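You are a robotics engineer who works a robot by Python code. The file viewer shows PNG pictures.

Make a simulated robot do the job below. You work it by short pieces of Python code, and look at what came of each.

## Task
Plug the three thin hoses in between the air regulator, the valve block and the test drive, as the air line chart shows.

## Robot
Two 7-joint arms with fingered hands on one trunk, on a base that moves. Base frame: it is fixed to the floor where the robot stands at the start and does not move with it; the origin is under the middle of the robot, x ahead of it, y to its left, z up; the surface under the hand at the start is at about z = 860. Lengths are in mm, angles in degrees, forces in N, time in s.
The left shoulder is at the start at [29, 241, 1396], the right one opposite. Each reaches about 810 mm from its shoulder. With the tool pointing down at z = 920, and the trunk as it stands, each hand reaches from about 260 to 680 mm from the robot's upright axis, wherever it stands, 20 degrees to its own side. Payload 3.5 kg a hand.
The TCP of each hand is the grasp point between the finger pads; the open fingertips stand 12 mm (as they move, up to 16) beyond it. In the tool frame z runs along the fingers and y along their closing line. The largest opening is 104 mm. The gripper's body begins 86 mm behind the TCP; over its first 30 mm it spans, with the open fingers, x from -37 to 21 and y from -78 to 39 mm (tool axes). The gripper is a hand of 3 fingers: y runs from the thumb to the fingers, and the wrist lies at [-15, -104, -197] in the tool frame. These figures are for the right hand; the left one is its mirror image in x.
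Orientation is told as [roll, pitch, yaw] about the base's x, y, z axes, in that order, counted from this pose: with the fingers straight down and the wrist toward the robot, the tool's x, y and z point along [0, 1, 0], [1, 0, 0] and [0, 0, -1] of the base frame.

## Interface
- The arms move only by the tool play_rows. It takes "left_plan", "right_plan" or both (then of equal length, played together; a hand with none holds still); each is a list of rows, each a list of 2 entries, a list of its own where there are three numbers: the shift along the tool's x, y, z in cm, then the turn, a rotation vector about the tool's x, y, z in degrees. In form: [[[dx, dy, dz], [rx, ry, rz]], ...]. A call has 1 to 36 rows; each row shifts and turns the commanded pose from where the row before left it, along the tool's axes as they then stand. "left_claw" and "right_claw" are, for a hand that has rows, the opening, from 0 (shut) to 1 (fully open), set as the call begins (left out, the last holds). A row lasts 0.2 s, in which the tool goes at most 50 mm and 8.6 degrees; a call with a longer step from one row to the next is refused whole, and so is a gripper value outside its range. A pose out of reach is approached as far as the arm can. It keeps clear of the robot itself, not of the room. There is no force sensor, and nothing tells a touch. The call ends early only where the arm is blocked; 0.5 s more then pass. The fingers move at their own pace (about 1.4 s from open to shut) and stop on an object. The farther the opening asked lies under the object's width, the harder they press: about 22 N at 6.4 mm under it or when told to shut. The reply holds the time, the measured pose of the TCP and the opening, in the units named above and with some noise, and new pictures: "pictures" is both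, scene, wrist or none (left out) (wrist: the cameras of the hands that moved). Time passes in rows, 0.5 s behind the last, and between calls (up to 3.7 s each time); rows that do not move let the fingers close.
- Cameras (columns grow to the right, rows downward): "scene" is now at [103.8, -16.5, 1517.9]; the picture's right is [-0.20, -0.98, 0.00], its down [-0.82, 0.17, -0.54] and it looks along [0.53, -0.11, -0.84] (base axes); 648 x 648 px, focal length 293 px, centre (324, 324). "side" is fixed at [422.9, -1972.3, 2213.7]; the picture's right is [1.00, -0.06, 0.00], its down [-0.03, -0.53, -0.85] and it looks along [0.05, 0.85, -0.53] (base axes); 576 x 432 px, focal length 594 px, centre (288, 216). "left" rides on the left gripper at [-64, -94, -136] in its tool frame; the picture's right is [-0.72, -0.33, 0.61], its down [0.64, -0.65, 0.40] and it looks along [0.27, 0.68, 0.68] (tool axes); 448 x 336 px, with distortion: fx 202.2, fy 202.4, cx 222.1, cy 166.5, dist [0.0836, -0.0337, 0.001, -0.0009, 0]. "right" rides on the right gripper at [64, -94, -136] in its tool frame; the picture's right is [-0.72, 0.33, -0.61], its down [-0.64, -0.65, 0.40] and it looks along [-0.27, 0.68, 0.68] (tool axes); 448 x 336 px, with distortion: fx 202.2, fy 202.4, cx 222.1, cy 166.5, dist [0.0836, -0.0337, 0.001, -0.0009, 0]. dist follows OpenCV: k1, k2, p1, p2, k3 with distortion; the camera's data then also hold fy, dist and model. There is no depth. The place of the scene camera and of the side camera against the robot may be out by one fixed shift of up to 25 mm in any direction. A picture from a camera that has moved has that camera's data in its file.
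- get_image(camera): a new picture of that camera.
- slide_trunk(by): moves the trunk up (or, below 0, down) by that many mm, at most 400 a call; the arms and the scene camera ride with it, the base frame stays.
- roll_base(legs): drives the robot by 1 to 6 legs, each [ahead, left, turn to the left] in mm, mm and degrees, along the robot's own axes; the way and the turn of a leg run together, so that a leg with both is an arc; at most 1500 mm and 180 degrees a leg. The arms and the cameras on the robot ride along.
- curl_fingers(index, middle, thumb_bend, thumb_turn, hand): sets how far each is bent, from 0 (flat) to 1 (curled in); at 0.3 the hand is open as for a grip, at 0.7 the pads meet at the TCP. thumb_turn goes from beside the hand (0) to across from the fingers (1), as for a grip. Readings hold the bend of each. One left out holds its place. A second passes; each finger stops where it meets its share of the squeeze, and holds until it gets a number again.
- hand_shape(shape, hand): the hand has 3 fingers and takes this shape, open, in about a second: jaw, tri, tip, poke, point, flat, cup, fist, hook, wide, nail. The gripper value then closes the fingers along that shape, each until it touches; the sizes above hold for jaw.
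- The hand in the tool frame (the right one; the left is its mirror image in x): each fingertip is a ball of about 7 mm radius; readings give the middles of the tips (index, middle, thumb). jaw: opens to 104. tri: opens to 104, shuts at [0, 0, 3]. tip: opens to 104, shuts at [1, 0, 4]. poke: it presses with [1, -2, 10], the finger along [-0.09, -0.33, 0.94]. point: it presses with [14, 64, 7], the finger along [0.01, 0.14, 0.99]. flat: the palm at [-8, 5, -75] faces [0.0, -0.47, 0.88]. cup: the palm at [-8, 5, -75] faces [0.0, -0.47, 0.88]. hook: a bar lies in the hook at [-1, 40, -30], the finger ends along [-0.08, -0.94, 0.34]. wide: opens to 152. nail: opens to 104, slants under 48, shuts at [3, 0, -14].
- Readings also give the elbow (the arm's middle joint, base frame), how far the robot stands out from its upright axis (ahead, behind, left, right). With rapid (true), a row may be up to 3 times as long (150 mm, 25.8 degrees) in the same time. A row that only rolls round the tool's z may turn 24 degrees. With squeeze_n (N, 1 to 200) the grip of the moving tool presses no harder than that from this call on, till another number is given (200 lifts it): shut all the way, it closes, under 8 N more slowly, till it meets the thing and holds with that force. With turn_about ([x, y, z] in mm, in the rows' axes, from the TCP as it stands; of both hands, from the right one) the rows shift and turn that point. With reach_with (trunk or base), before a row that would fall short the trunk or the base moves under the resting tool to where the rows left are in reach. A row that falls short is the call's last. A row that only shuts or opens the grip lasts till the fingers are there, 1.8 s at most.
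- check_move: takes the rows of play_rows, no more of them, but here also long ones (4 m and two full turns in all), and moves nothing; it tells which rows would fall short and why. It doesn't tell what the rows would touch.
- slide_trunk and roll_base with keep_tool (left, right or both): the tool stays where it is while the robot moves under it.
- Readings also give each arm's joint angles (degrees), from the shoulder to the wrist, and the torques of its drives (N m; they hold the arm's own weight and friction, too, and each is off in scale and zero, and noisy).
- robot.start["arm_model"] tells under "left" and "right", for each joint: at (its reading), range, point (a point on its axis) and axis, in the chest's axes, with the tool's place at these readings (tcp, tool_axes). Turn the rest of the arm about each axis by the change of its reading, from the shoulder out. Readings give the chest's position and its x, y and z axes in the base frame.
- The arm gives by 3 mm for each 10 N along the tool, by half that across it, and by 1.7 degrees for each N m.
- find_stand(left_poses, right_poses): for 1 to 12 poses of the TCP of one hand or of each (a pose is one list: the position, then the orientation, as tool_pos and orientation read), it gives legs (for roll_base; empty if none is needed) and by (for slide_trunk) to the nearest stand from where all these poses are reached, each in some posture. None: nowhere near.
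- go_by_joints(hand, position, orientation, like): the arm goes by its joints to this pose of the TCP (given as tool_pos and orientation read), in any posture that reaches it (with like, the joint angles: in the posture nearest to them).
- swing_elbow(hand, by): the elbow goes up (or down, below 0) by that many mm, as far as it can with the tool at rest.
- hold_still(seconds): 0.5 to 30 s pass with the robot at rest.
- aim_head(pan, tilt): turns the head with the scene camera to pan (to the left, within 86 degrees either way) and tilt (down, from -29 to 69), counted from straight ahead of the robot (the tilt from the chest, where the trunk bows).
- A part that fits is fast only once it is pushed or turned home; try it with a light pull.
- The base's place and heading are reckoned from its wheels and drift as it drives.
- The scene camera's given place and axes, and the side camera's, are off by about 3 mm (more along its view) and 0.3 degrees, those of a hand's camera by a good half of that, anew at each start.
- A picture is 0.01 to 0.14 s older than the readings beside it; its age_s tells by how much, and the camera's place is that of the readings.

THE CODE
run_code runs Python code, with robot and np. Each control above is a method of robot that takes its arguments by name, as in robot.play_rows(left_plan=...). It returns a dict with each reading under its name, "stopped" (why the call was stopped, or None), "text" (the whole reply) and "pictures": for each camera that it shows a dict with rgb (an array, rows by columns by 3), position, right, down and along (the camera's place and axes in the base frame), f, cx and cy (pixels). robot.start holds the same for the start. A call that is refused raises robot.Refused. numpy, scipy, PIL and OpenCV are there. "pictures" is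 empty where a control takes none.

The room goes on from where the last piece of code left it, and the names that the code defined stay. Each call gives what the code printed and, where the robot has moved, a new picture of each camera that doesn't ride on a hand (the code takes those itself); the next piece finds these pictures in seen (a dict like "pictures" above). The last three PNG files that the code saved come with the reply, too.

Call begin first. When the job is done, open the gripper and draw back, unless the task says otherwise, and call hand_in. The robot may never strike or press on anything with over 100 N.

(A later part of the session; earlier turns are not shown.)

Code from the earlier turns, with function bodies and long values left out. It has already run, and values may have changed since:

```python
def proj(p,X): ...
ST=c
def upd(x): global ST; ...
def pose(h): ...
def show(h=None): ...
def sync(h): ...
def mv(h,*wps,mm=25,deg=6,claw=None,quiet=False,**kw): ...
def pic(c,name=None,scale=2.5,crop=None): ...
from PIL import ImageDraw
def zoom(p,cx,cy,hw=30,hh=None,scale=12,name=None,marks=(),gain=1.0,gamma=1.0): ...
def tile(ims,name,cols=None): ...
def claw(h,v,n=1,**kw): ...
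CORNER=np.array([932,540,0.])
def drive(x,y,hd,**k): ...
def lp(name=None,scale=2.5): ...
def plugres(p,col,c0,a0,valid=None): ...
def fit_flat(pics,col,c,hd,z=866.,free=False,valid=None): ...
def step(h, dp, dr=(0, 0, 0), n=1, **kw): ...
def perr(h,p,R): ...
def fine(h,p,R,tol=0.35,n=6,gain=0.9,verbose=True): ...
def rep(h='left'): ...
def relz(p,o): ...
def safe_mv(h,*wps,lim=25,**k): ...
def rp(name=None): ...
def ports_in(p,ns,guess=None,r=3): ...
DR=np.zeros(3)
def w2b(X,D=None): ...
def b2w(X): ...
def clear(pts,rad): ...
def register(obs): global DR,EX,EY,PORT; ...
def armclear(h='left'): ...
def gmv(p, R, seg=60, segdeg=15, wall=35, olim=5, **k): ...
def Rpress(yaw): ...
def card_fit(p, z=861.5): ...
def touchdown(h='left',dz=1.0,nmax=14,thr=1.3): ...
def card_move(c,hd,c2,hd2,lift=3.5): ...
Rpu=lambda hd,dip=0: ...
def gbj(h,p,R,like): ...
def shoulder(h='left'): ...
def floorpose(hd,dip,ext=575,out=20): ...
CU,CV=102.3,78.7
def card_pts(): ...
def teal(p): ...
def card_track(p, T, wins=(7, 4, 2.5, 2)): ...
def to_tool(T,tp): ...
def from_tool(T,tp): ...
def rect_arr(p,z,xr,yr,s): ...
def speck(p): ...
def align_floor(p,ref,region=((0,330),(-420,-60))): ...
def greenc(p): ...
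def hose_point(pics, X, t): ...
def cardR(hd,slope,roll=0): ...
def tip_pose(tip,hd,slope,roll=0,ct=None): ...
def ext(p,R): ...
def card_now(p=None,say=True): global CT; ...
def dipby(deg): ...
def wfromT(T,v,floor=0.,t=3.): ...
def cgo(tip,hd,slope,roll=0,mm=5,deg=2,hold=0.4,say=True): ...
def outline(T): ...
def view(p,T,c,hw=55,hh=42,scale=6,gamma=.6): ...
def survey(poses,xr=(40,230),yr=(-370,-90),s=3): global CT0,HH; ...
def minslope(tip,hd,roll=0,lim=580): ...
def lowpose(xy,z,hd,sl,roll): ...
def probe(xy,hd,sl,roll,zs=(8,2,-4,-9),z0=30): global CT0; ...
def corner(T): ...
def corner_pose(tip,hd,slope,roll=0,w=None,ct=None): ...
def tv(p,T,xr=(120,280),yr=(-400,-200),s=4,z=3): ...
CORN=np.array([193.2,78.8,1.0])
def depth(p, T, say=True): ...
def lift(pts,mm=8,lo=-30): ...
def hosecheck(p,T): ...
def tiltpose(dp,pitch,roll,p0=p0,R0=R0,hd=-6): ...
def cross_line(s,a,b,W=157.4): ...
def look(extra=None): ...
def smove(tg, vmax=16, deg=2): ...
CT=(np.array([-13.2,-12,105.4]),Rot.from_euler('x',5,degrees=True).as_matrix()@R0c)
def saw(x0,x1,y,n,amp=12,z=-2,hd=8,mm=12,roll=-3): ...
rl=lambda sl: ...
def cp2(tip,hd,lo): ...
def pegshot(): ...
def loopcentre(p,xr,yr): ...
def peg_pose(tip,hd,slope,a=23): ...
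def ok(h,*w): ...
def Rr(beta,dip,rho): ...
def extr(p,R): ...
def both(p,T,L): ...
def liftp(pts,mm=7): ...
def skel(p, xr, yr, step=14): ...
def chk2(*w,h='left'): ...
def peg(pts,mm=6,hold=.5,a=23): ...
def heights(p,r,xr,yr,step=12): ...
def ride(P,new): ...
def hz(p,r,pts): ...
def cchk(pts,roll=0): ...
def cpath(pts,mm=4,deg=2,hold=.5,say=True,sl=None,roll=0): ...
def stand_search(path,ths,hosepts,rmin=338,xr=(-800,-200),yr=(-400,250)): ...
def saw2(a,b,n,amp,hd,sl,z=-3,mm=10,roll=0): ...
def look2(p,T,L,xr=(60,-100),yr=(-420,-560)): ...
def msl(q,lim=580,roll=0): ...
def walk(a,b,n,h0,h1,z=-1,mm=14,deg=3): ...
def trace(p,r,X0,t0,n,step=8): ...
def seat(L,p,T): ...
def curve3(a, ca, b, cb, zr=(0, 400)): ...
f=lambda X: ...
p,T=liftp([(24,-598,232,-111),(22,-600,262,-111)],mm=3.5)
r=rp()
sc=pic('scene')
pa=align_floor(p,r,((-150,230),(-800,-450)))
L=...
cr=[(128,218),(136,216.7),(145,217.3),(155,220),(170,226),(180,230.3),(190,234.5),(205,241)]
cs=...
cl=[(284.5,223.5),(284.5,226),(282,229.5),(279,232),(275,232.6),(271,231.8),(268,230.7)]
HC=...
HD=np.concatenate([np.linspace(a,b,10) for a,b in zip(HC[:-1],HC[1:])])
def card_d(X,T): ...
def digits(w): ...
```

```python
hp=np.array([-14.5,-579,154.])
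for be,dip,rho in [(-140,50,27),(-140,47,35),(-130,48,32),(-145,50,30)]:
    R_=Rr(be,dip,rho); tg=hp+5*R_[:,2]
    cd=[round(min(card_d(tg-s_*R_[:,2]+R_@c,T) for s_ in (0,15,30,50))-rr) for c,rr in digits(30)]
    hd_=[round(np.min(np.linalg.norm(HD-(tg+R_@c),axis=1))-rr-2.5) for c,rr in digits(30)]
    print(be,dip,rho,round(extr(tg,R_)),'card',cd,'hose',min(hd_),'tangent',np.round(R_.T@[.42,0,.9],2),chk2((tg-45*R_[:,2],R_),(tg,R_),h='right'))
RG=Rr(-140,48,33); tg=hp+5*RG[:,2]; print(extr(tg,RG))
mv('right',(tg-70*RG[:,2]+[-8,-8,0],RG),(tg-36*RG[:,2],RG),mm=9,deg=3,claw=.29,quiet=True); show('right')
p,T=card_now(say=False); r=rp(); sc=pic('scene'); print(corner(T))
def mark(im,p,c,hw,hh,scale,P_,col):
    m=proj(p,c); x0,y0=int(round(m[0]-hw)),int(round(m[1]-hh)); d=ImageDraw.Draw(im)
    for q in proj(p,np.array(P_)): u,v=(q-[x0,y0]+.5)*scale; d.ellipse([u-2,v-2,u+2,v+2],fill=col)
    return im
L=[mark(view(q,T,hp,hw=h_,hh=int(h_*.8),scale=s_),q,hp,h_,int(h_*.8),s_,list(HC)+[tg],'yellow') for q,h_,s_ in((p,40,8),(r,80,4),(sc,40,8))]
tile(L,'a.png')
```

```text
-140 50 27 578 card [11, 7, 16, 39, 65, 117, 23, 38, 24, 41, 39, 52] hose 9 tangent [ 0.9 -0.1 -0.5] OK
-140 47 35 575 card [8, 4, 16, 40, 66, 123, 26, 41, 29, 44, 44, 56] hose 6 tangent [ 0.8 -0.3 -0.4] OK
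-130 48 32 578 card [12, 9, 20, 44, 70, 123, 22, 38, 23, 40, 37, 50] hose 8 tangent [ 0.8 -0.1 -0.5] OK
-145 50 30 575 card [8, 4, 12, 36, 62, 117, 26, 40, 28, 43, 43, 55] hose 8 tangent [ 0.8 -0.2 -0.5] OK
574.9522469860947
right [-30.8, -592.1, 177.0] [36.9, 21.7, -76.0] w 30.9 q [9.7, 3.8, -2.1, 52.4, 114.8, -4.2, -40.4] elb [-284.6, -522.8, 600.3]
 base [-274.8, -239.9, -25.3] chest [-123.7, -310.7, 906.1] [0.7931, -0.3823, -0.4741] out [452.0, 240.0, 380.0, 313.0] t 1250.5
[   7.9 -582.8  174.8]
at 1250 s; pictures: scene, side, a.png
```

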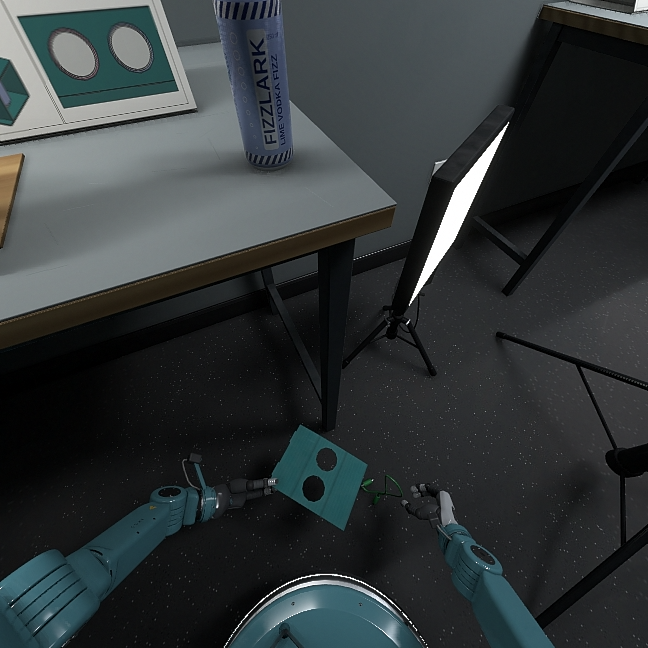

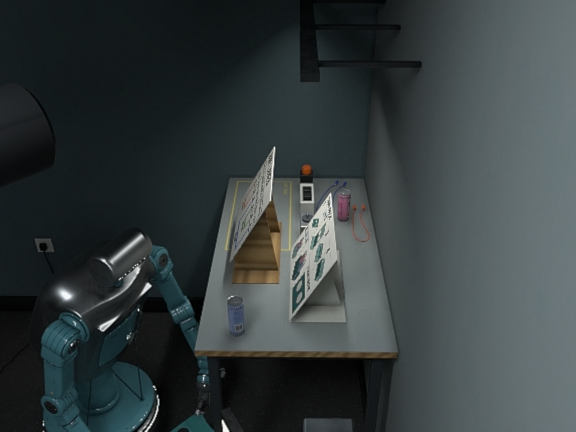

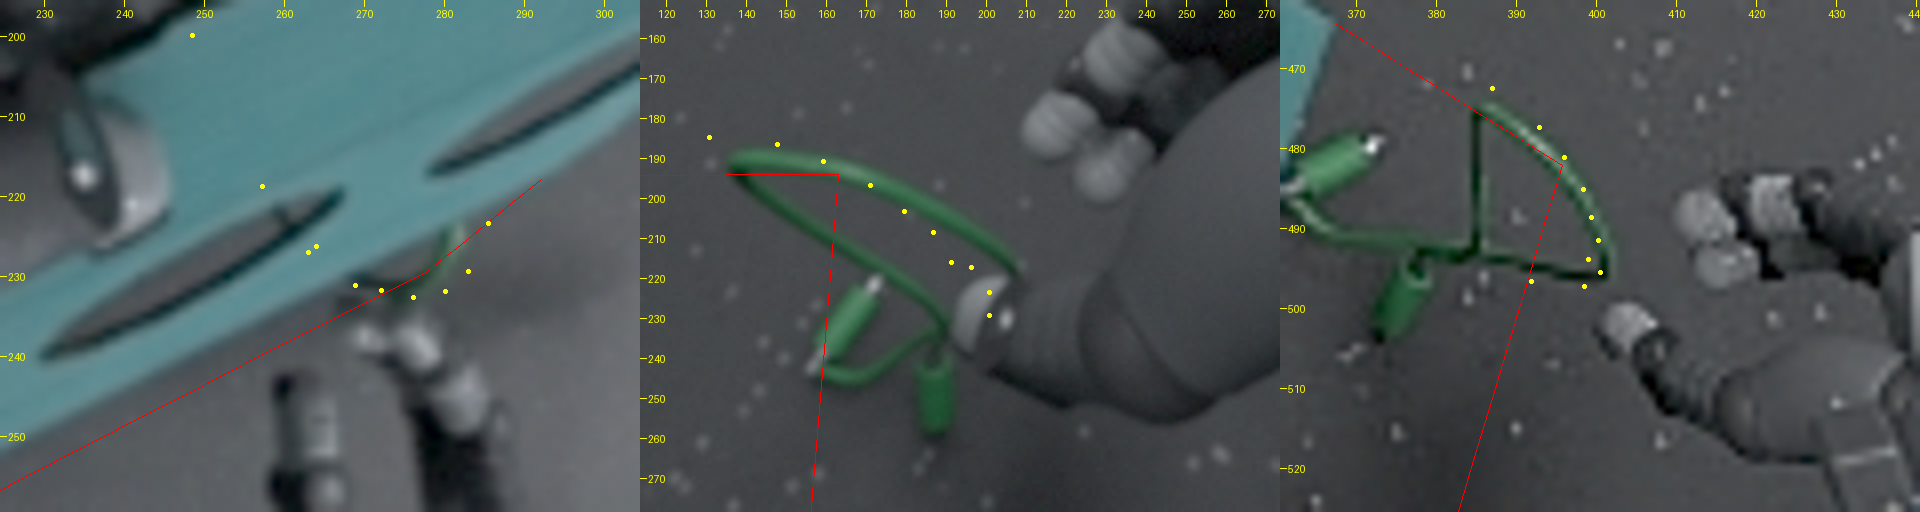

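```python
cr=[(137,191),(145,189.5),(160,191.5),(175,197),(190,205.5),(200,212),(208,219),(214,226)]
cs=np.array([(386.5,474.5),(391,477.5),(395.5,482),(398.5,486),(400,489),(400.9,491.5),(401.5,494),(401.2,495.6)])+[.8,0]
for uv,X in zip(cs,curve3(sc,cs,r,cr,(100,220))): print('S',uv,f(X)[:1],f(X)[-1:])
pR,RR=pose('right'); ft=np.array(ST['right_fingertips']); W=pR+ft@RR.T; print(ft,W,proj(sc,W),proj(r,W),proj(p,W))
cl=[(281.5,224),(279.5,228.5),(276,231.5),(271,231.5),(267,230)]
for uv,X in zip(cl,curve3(p,cl,r,cr,(100,220))): print('L',uv,f(X)[:1])
```

```text
S [387.3 474.5] [([40.9, -585.6, 101.2], [-5.0, 29.0, -75.0])] [([38.3, -569.7, 169.5], [-30.0, 9.0, -13.0])]
S [391.8 477.5] [([28.0, -581.9, 146.2], [-9.0, 14.0, -31.0])] [([27.1, -573.1, 182.8], [-23.0, 3.0, 2.0])]
S [396.3 482. ] [([13.8, -580.5, 171.5], [-5.0, 2.0, -5.0])] [([13.5, -571.8, 206.5], [-19.0, -8.0, 27.0])]
S [399.3 486. ] [([3.0, -582.2, 171.5], [4.0, -3.0, -3.0])] [([3.0, -580.0, 180.5], [1.0, -6.0, 6.0])]
S [400.8 489. ] [([-4.3, -583.2, 166.2], [12.0, -6.0, -6.0])] [([-4.2, -581.9, 171.5], [10.0, -8.0, -2.0])]
S [401.7 491.5] [([-10.1, -583.9, 158.8], [19.0, -9.0, -12.0])] [([-10.0, -583.4, 160.8], [18.0, -9.0, -11.0])]
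S [402.3 494. ] [([-15.6, -585.1, 146.5], [27.0, -10.0, -23.0])] [([-15.6, -584.6, 148.8], [26.0, -11.0, -21.0])]
S [402.  495.6] [([-18.6, -585.2, 135.0], [32.0, -11.0, -34.0])] [([-18.6, -584.9, 136.0], [32.0, -11.0, -33.0])]
[[  5.8  21.5   4.1]
 [-12.1  21.2   4.1]
 [  0.3 -22.8   3.3]] [[ -19.1 -609.8  169.2]
 [ -34.  -609.2  159.4]
 [ -34.  -570.1  183.1]] [[413.2 489.6]
 [415.5 496.3]
 [404.8 503.5]] [[214.3 185.9]
 [227.8 197.6]
 [200.1 230.5]] [[275.1 235.8]
 [268.7 235.7]
 [263.3 245.1]]
L (281.5, 224) [([31.4, -572.6, 174.8], [-24.0, 6.0, -6.0])]
L (279.5, 228.5) [([18.6, -577.9, 176.8], [-12.0, 3.0, -1.0])]
L (276, 231.5) [([5.6, -580.9, 175.2], [1.0, -3.0, 0.0])]
L (271, 231.5) [([-6.6, -583.0, 167.0], [13.0, -8.0, -5.0])]
L (267, 230) [([-14.2, -583.6, 158.0], [22.0, -11.0, -13.0])]
at 1250 s; pictures: none, as the robot has not moved
```

```python
hp=np.array([-14.5,-584.0,151.5]); tg=hp+6*RG[:,2]; print(extr(tg,RG))
mv('right',(tg,RG),mm=20,deg=3,quiet=True)
x=claw('right',0.0,squeeze_n=25,pictures='wrist'); show('right'); print(ST['right_fingertips'],ST['right_bend'])
r=rp(); p,T=card_now(say=False); sc=pic('scene'); print(corner(T))
L=[view(q,T,hp,hw=h_,hh=int(h_*.8),scale=s_) for q,h_,s_ in((p,40,8),(r,80,4),(sc,40,8))]
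tile(L,'a.png')
```

```text
578.4912430944532
right [-11.2, -579.2, 148.5] [36.9, 21.7, -76.1] w 0.0 q [23.3, -5.3, 25.2, 28.3, 120.6, -17.7, -74.9] elb [-204.4, -520.0, 596.8]
 base [-274.8, -239.9, -25.3] chest [-123.7, -310.7, 906.2] [0.7932, -0.3823, -0.474] out [452.0, 240.0, 380.0, 298.0] t 1254.6
[[6.2, 2.1, 3.5], [-8.8, 0.1, 4.3], [-0.1, -4.7, 3.2]] [0.7, 0.72, 0.7, 1.0]
[  14.5 -587.8  174.6]
at 1255 s; pictures: scene, side, a.png
```

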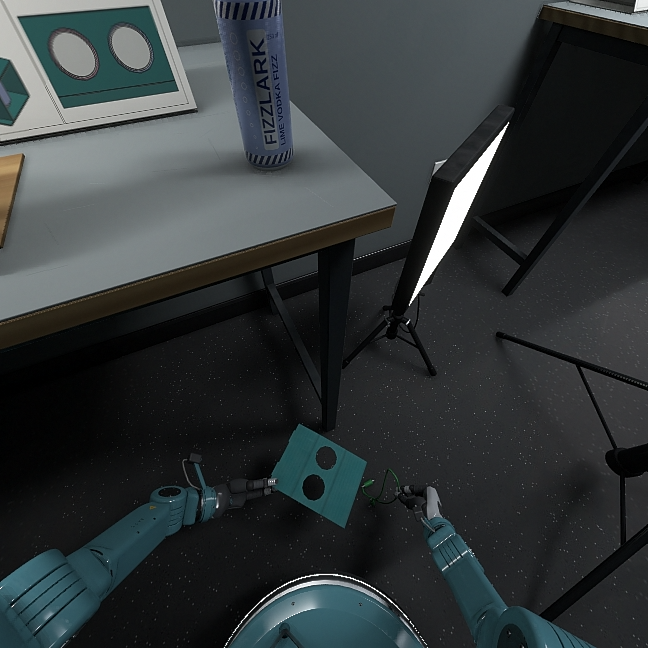

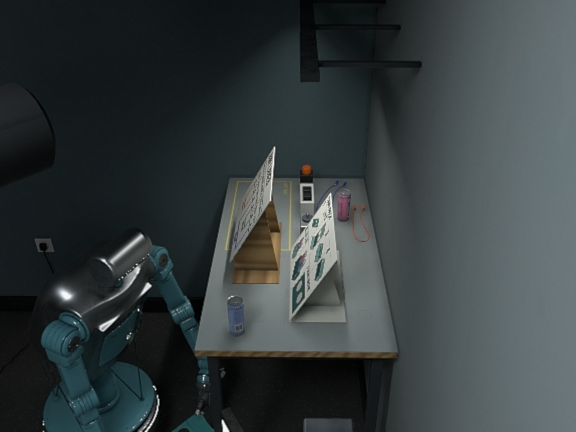

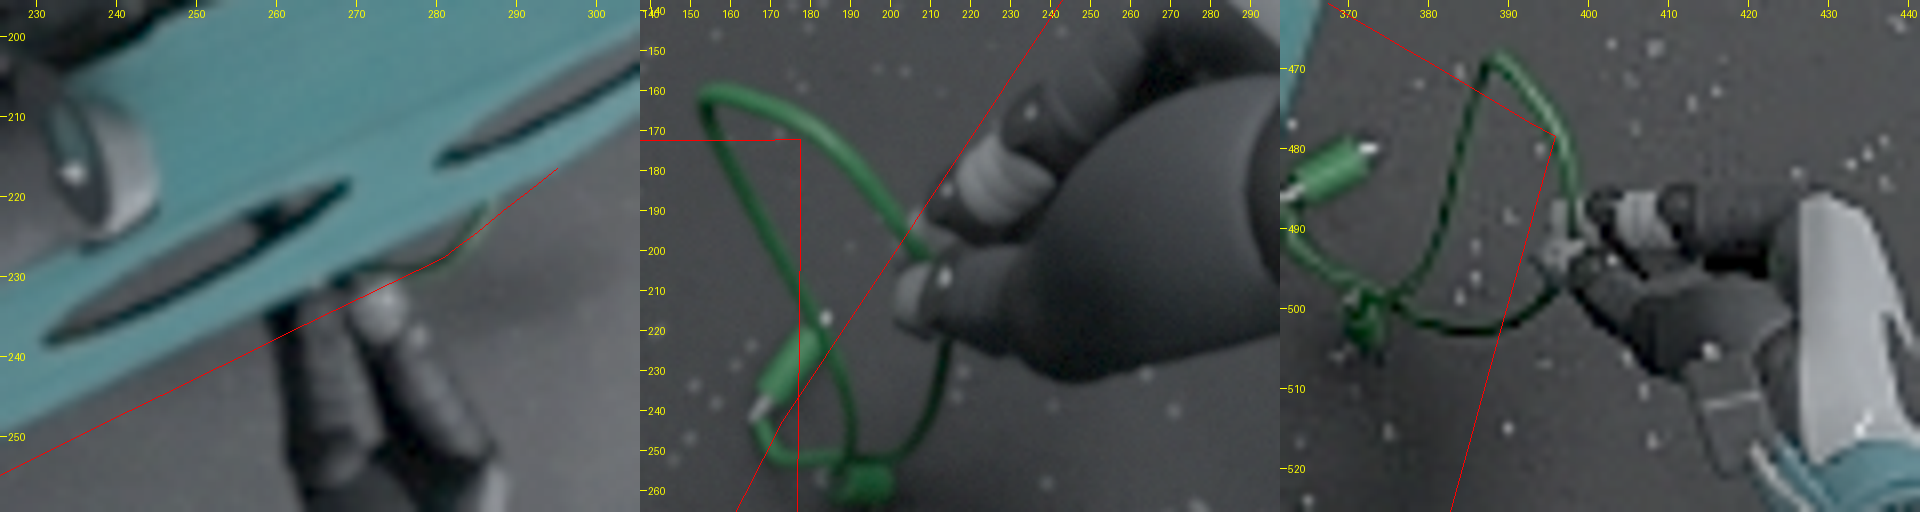

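```python
L=[zoom(r,210,205,32,26,scale=10,gamma=.6)]
p,T=liftp([(24,-592,225,-111),(28,-580,185,-111)],mm=5); r=rp(); sc=pic('scene')
L+=[zoom(r,200,215,80,65,scale=4,gamma=.6),view(sc,T,hp,hw=40,hh=32,scale=8)]
tile(L,'a.png')
```

```text
[np.float64(3.0), np.float64(7.5)]
1256.9 corner [  20.9 -569.9  137.8] tip [ 50.5  44.  312.4]
at 1257 s; pictures: scene, side, a.png
```

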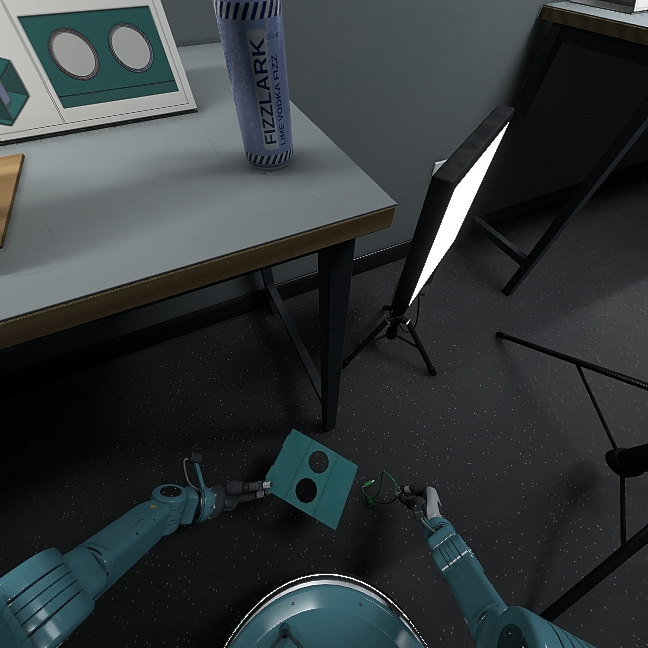

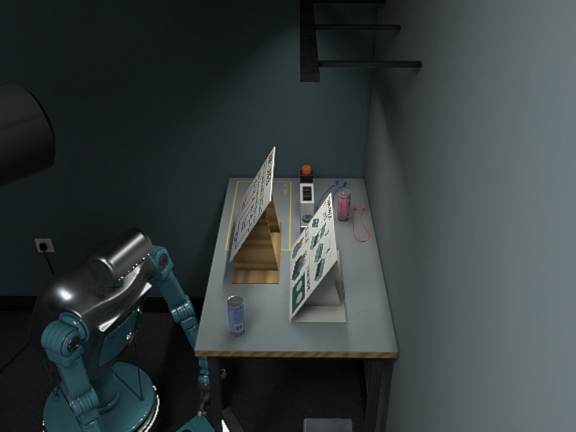

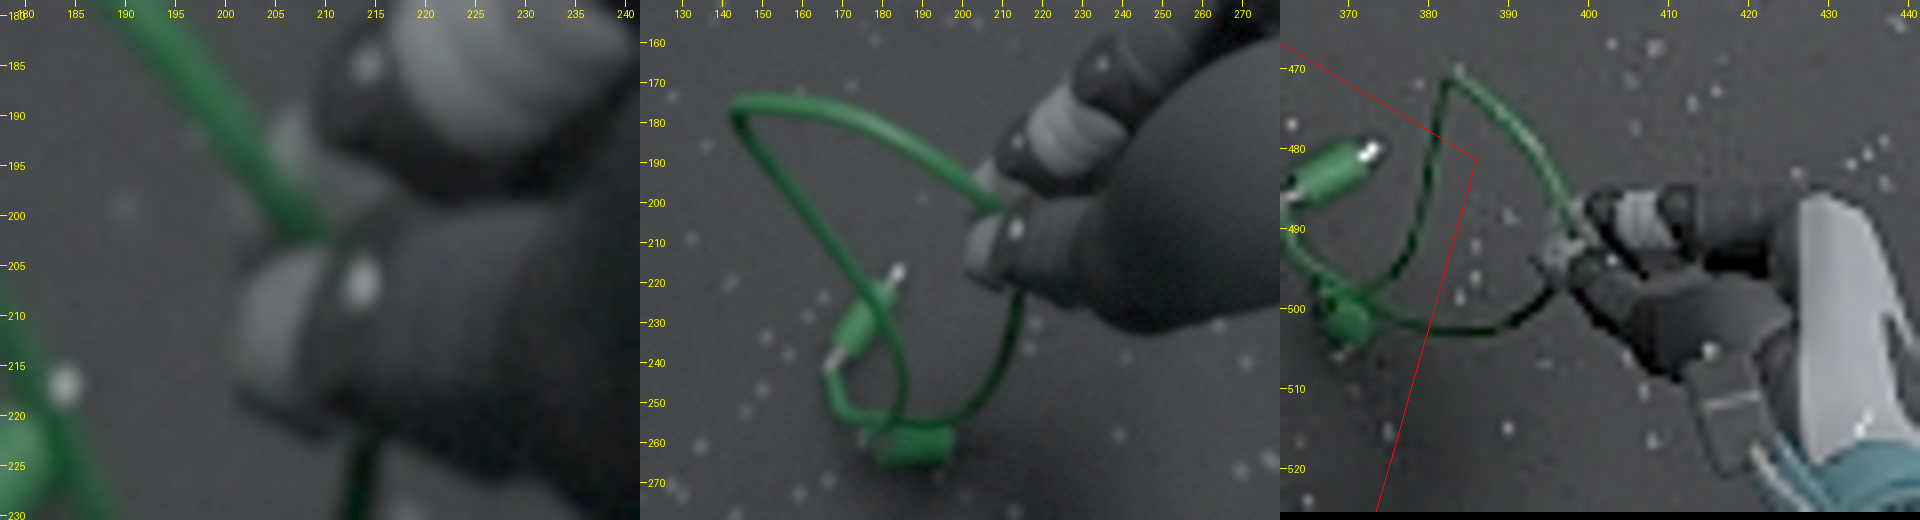

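```python
p,T=liftp([(30,-545,160,-110),(25,-490,150,-105)],mm=7); r=rp(); sc=pic('scene')
L=[zoom(r,200,215,80,65,scale=4,gamma=.6),view(sc,T,hp,hw=40,hh=32,scale=8),view(p,T,hp,hw=40,hh=32,scale=8)]
tile(L,'a.png'); print(CT[0]+CT[1]@[-CU,-CV,0],ST['right_fingertips'])
```

```text
[np.float64(10.0), np.float64(10.75)]
1260.9 corner [  25.3 -491.   156.5] tip [ 41.4 -10.5 317.2]
[  3.8  -6.7 -15.5] [[6.6, 2.6, 4.4], [-8.8, 0.1, 4.3], [0.4, -6.2, 2.8]]
at 1262 s; pictures: scene, side, a.png
```

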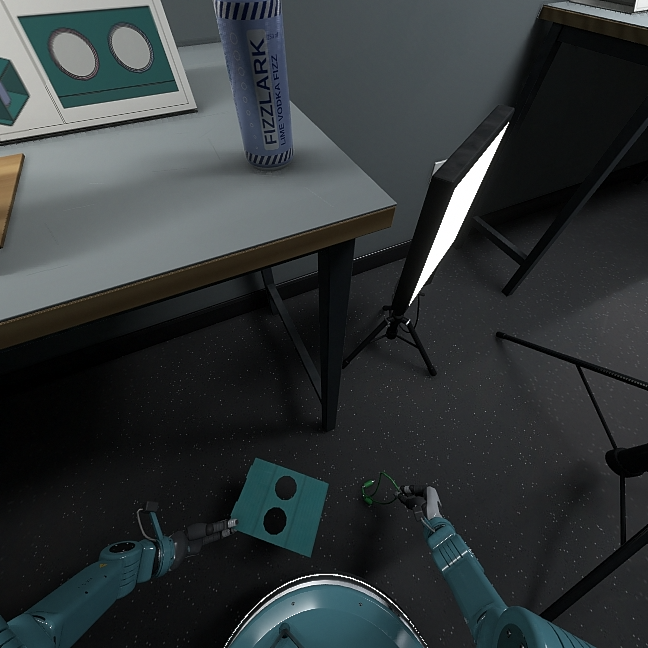

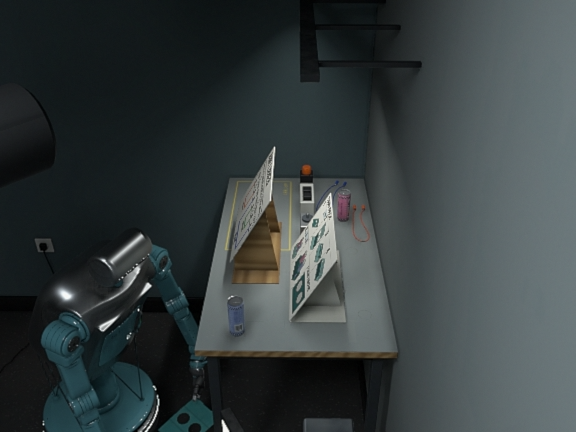

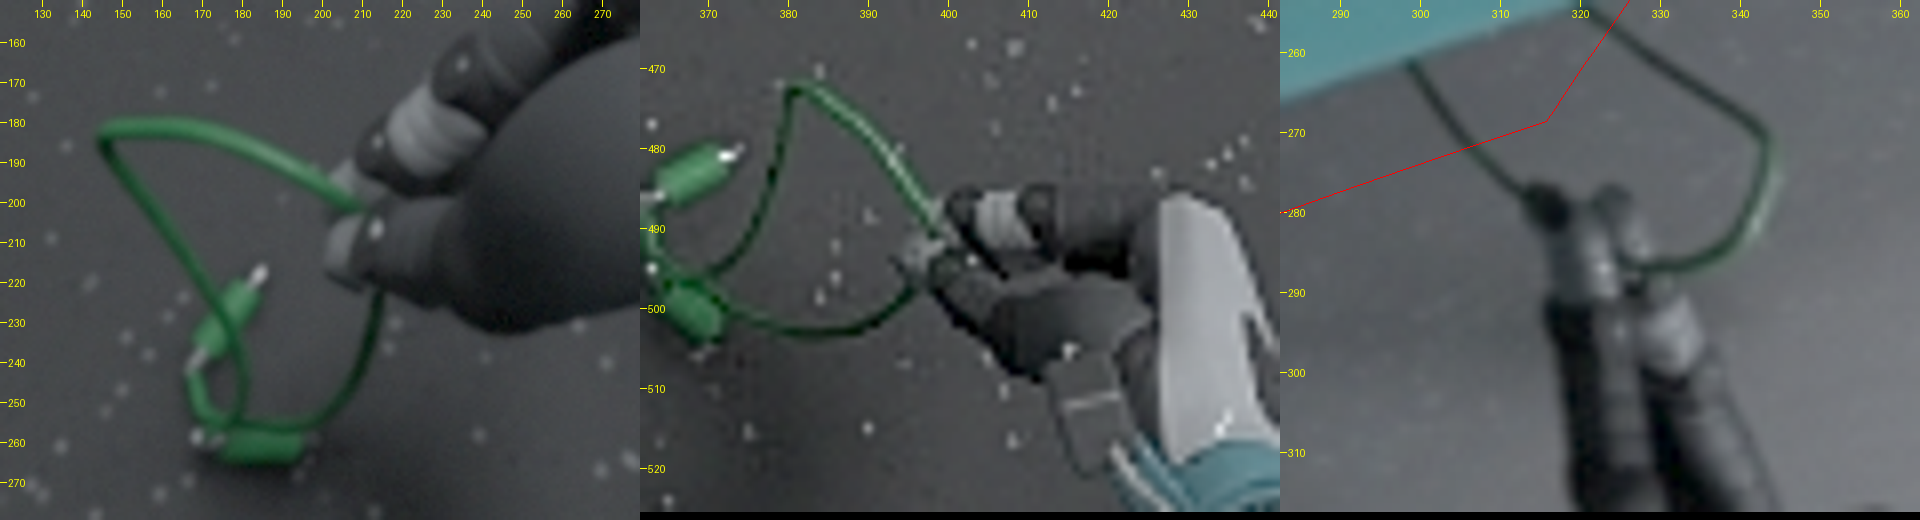

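```python
p,T=liftp([(40,-440,150,-98)],mm=9)
W=[(np.array([-20,-590,200.]),Rr(-140,42,55)),(np.array([-30,-600,290.]),Rr(-140,28,85))]; print(chk2(*W,h='right'))
mv('right',*W,mm=7,deg=2.5,quiet=True); upd(robot.hold_still(seconds=1.)); show('right'); print(ST['right_fingertips'])
r=rp(); p=lp(); sc=pic('scene'); c=pose('right')[0]
def zc(q,c,h_,s_): m=proj(q,c); return zoom(q,m[0],m[1],h_,int(h_*.9),scale=s_,gamma=.6)
tile([zc(r,c+[0,0,-20],100,3),zc(p,c+[0,0,-70],75,4),zc(sc,c+[0,0,-40],50,6)],'a.png')
```

```text
[np.float64(11.25)]
1263.6 corner [  60.3 -442.3  137.7] tip [ 19.4   8.7 319.9]
OK
right [-32.0, -598.1, 290.6] [9.5, 61.7, -129.1] w 0.0 q [56.3, 53.2, -108.0, 91.3, 164.7, 16.3, 48.0] elb [-234.6, -774.8, 713.7]
 base [-274.8, -239.9, -25.3] chest [-123.7, -310.7, 906.2] [0.7932, -0.3823, -0.474] out [416.0, 240.0, 459.0, 537.0] t 1269.9
[[6.6, 2.6, 4.4], [-8.8, 0.1, 4.3], [-0.1, -4.8, 3.4]]
at 1270 s; pictures: scene, side, a.png
```

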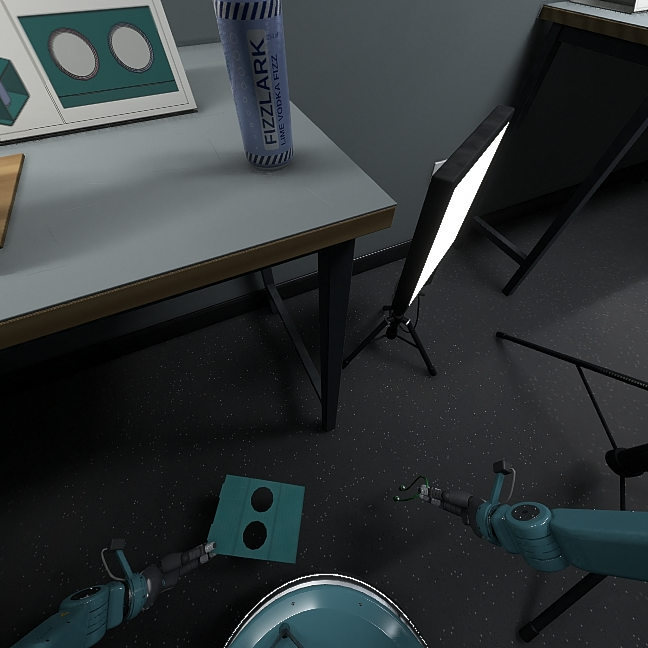

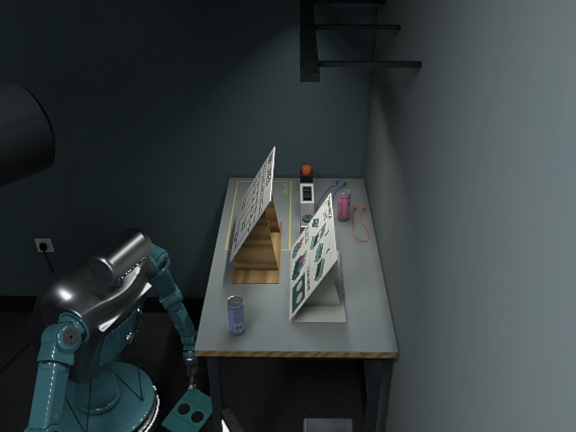

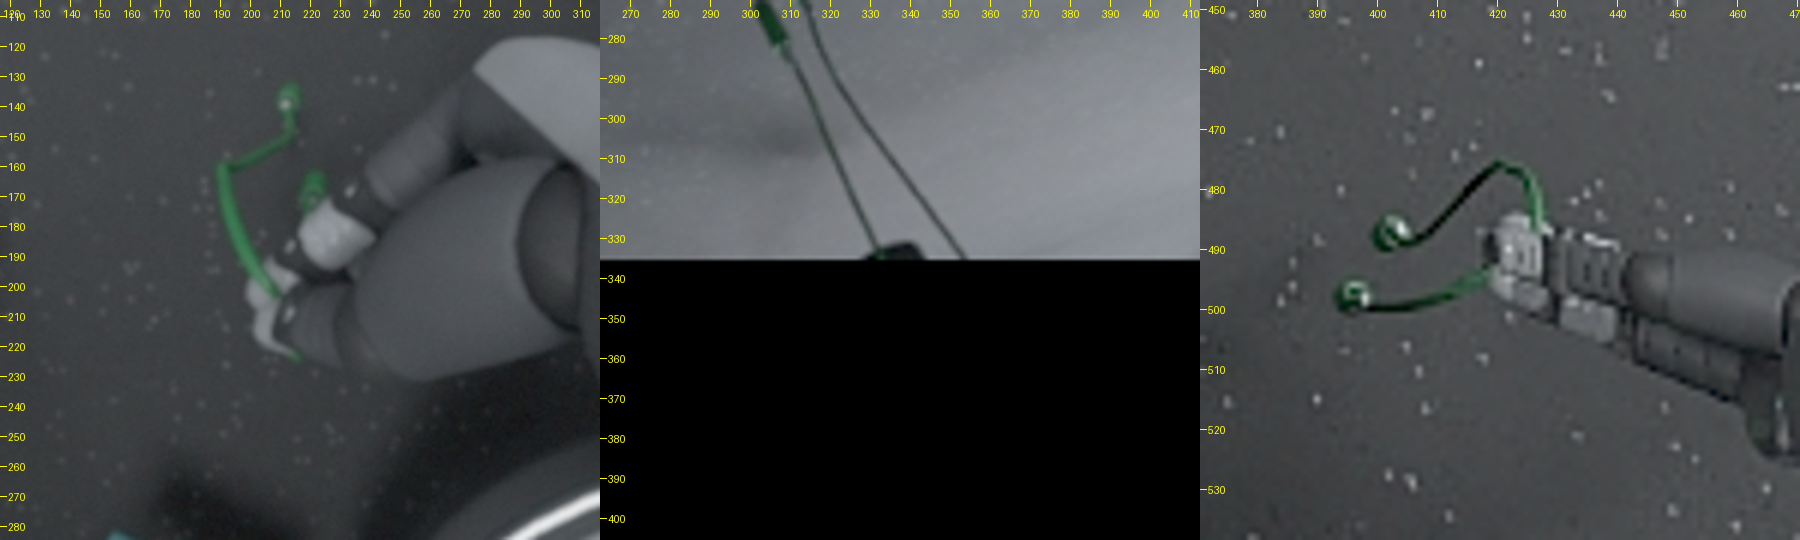

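```python
W=[(np.array([-10,-590,380.]),Rr(-150,10,88)),(np.array([10,-570,480.]),Rr(-165,-2,88))]; print(chk2(*W,h='right'))
mv('right',*W,mm=12,deg=2.5,quiet=True); show('right')
def hl(name='a.png',extra=()):
    r=rp(); sc=pic('scene'); c=pose('right')[0]
    tile([zc(r,c,60,5),zc(sc,c+[0,0,-40],60,5)]+list(extra),name); print(ST['clock'],ST['right_fingertips']); return r,sc
r,sc=hl()
```

```text
OK
right [9.5, -568.3, 478.6] [134.1, 87.3, -31.4] w 0.0 q [12.4, 64.2, -60.7, 122.9, 119.6, 26.7, 88.4] elb [-352.8, -755.0, 746.5]
 base [-274.8, -239.9, -25.3] chest [-123.8, -310.7, 906.4] [0.7933, -0.3823, -0.4738] out [423.0, 240.0, 459.0, 573.0] t 1278.1
1278.1 [[6.6, 2.6, 4.4], [-8.8, 0.1, 4.3], [-0.1, -4.8, 3.4]]
at 1278 s; pictures: scene, side, a.png
```

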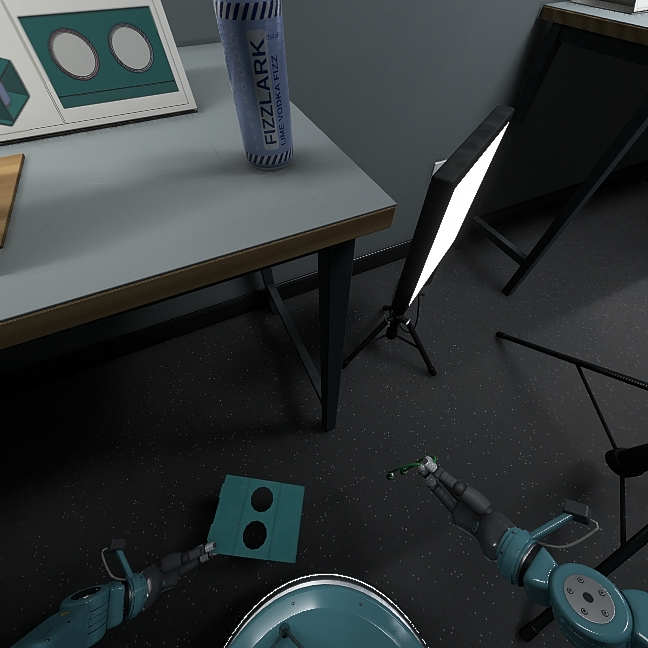

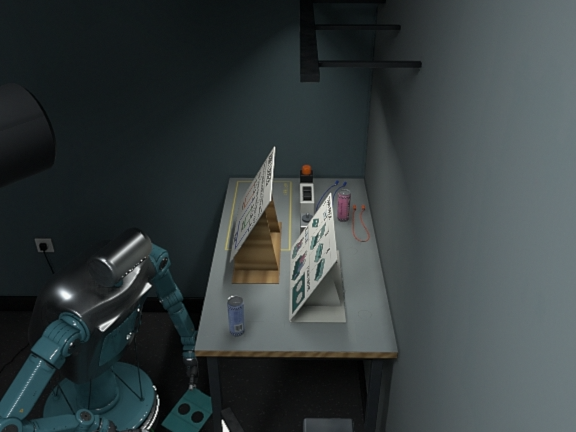

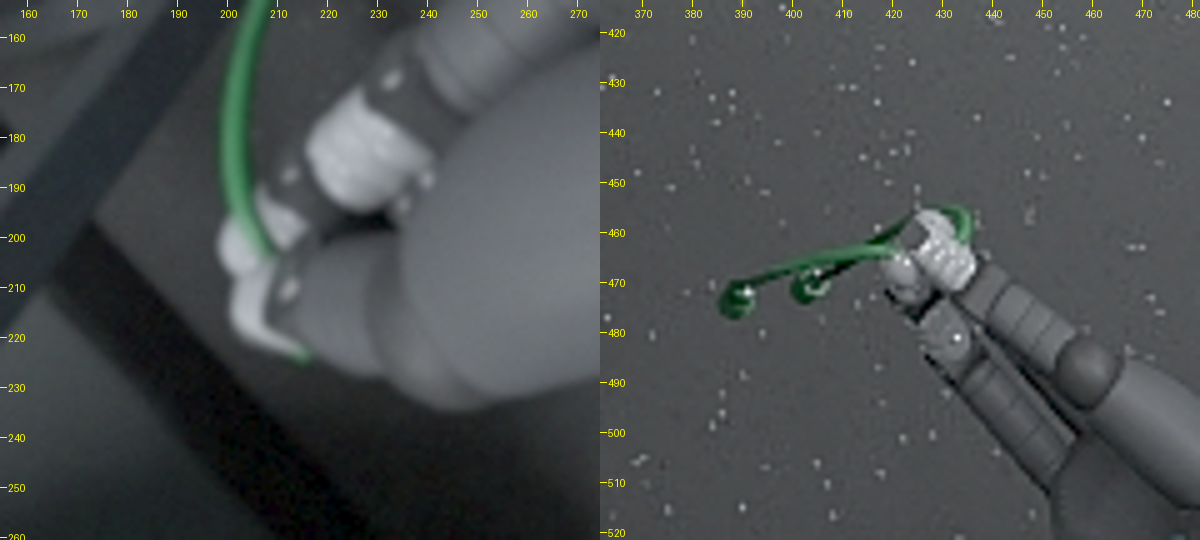

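```python
drive(-470,-110,0)
r=rp(); L=[zc(r,pose('right')[0],30,10)]
x=upd(robot.slide_trunk(by=390)); print(x['stopped']); sync('left');sync('right'); show()
r,sc=hl(extra=L)
```

```text
left [-197.5, 152.7, 205.7] [1.3, 79.1, 116.2] w 0.0 q [15.7, 23.9, -28.1, 30.1, -47.1, 45.8, -157.2] elb [-324.6, 251.4, 616.3]
right [-74.3, -276.8, 478.5] [133.7, 87.4, -5.6] w 0.0 q [12.4, 64.2, -60.7, 122.9, 119.6, 26.7, 88.4] elb [-317.7, -603.4, 742.2]
 base [-477.8, -100.9, 0.2] chest [-306.7, -100.3, 905.8] [0.8807, 0.0009, -0.4737] out [423.0, 240.0, 459.0, 573.0] t 1283.3
None
left [-196.8, 153.9, 327.3] [1.3, 79.1, 116.4] w 0.0 q [15.7, 21.9, -31.2, 21.2, -48.4, 47.7, -154.4] elb [-335.0, 237.2, 732.9]
right [-75.0, -276.1, 599.6] [135.5, 87.4, -4.0] w 0.0 q [16.3, 62.8, -65.7, 118.9, 132.2, 23.6, 83.2] elb [-335.0, -599.0, 860.9]
 base [-478.8, -99.3, 0.0] chest [-365.3, -99.2, 1027.7] [0.9495, 0.0014, -0.3138] out [422.0, 240.0, 457.0, 568.0] t 1285.6
1285.6 [[6.6, 2.6, 4.4], [-8.8, 0.1, 4.3], [-0.1, -4.8, 3.4]]
at 1286 s; pictures: scene, side, a.png
```

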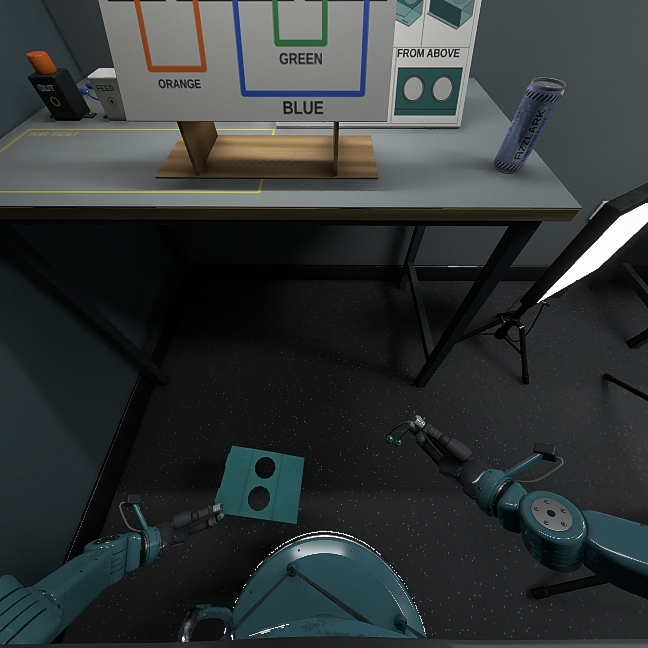

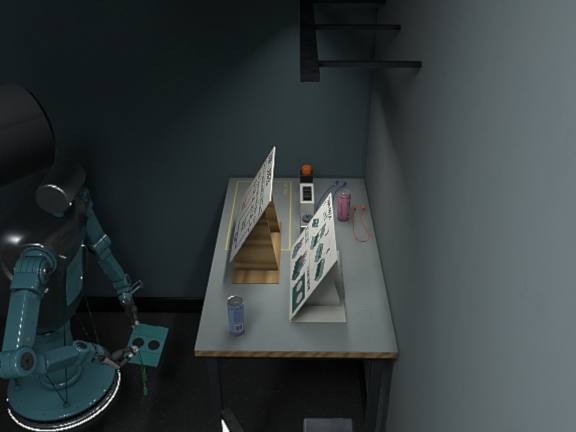

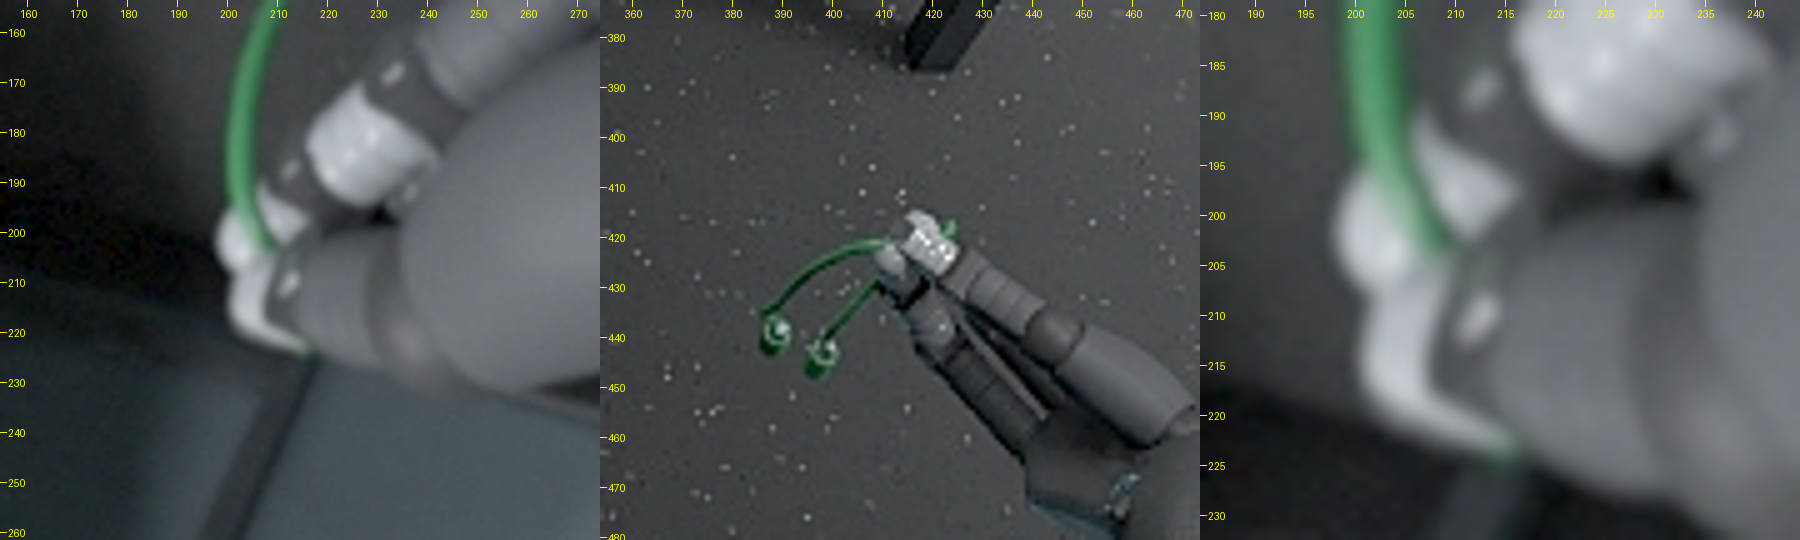

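```python
p,T=card_now(); CT0=CT
W=[corner_pose((60,-50,420),-45,10),corner_pose((170,130,600),-15,8)]; print([w[0] for w in W],chk2(*W))
mv('left',*W,mm=22,deg=4,quiet=True); show('left')
x=upd(robot.slide_trunk(by=368)); print(x['stopped'],x['text'][-200:]); sync('left');sync('right'); show()
r,sc=hl()
```

```text
t 1285.6 near [  5.4  -9.2 -13. ] far [-27.   13.8 242. ] TIP [-72.8 -47.5 267.9] slope 16.4 ny -0.27 102 0.2 ext 582
[array([-161.4,  178.2,  466.8]), array([-137.2,  217.2,  635.7])] OK
left [-136.6, 215.7, 634.5] [33.4, 87.0, -159.5] w 0.0 q [-48.3, 46.3, 2.0, 131.1, -30.5, -17.2, -115.4] elb [-524.3, 358.8, 909.0]
 base [-478.8, -99.3, 0.0] chest [-365.3, -99.2, 1027.8] [0.9495, 0.0014, -0.3138] out [423.0, 240.0, 536.0, 568.0] t 1293.5
None 0]
stands out: [423.0, 240.0, 590.0, 550.0]
chest position: [-468.2, -100.2, 1393.2]
chest axes: [[0.9997, 0.0015, -0.0262], [-0.0015, 1.0, 0.0], [0.0262, 0.0001, 0.9997]]
head pan, tilt: [-0.1, 55.1]
left [-137.6, 216.1, 1001.9] [34.8, 87.1, -157.7] w 0.0 q [-28.6, 67.4, -27.1, 124.7, -27.0, -31.3, -97.1] elb [-490.5, 413.9, 1268.0]
right [-73.9, -275.6, 967.5] [135.6, 87.3, -4.1] w 0.0 q [21.5, 57.3, -73.9, 106.7, 153.3, 17.0, 73.5] elb [-379.2, -578.8, 1220.8]
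 base [-478.8, -99.3, 0.0] chest [-468.2, -100.2, 1393.2] [0.9997, 0.0015, -0.0262] out [423.0, 240.0, 590.0, 550.0] t 1298.5
1298.5 [[6.6, 2.6, 4.4], [-8.8, 0.1, 4.3], [-0.1, -4.8, 3.4]]
at 1299 s; pictures: scene, side, a.png
```

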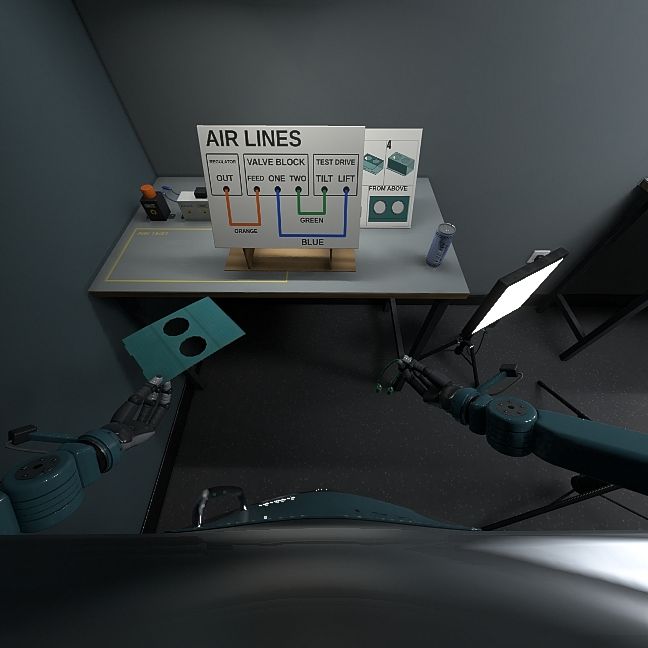

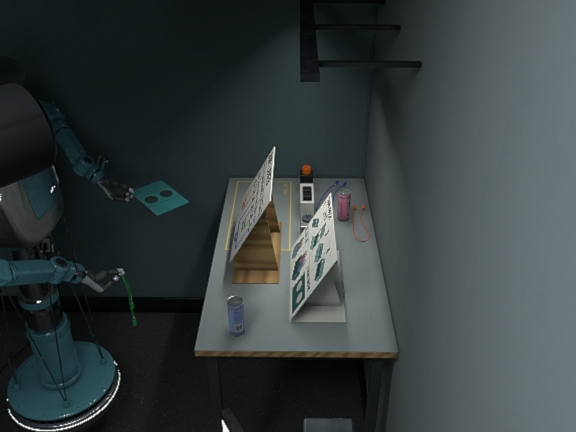

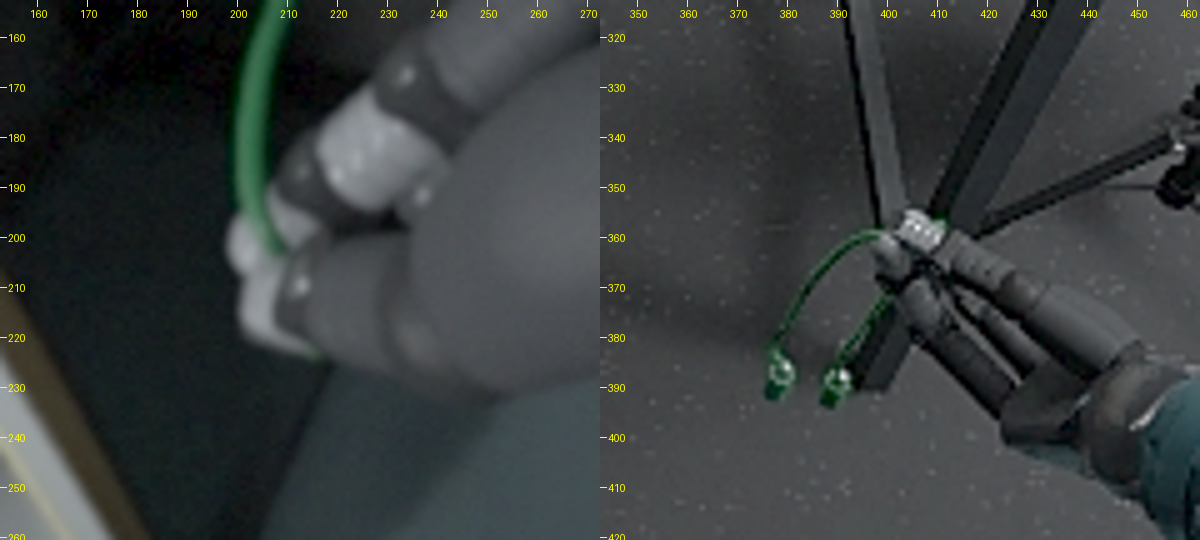

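```python
W=[(np.array([-10,-400,1140.]),Rr(-172,-8,88))]; print(chk2(*W,h='right'))
mv('right',*W,mm=16,deg=2.5,quiet=True); show('right')
sc=pic('scene')
tile([zoom(sc,92,292,25,20,scale=10,gamma=.7),zoom(sc,466,293,25,20,scale=10,gamma=.7),zoom(sc,432,258,25,20,scale=10,gamma=.7),zoom(sc,215,245,25,20,scale=10,gamma=.7),zoom(sc,358,245,25,20,scale=10,gamma=.7),zoom(sc,157,208,25,20,scale=10,gamma=.7)],'a.png',cols=3)
print(DR); print(CORNER)
```

```text
OK
right [-9.1, -400.0, 1140.0] [164.3, 81.7, -7.6] w 0.0 q [89.1, 70.4, -130.5, 129.7, 163.6, 52.8, 105.8] elb [-325.7, -614.4, 1374.7]
 base [-478.8, -99.3, 0.0] chest [-469.0, -100.8, 1397.3] [0.9997, 0.0014, -0.0254] out [483.0, 240.0, 589.0, 589.0] t 1302.9
[-40.5  25.1  -1.2]
[932. 540.   0.]
at 1303 s; pictures: scene, side, a.png
```

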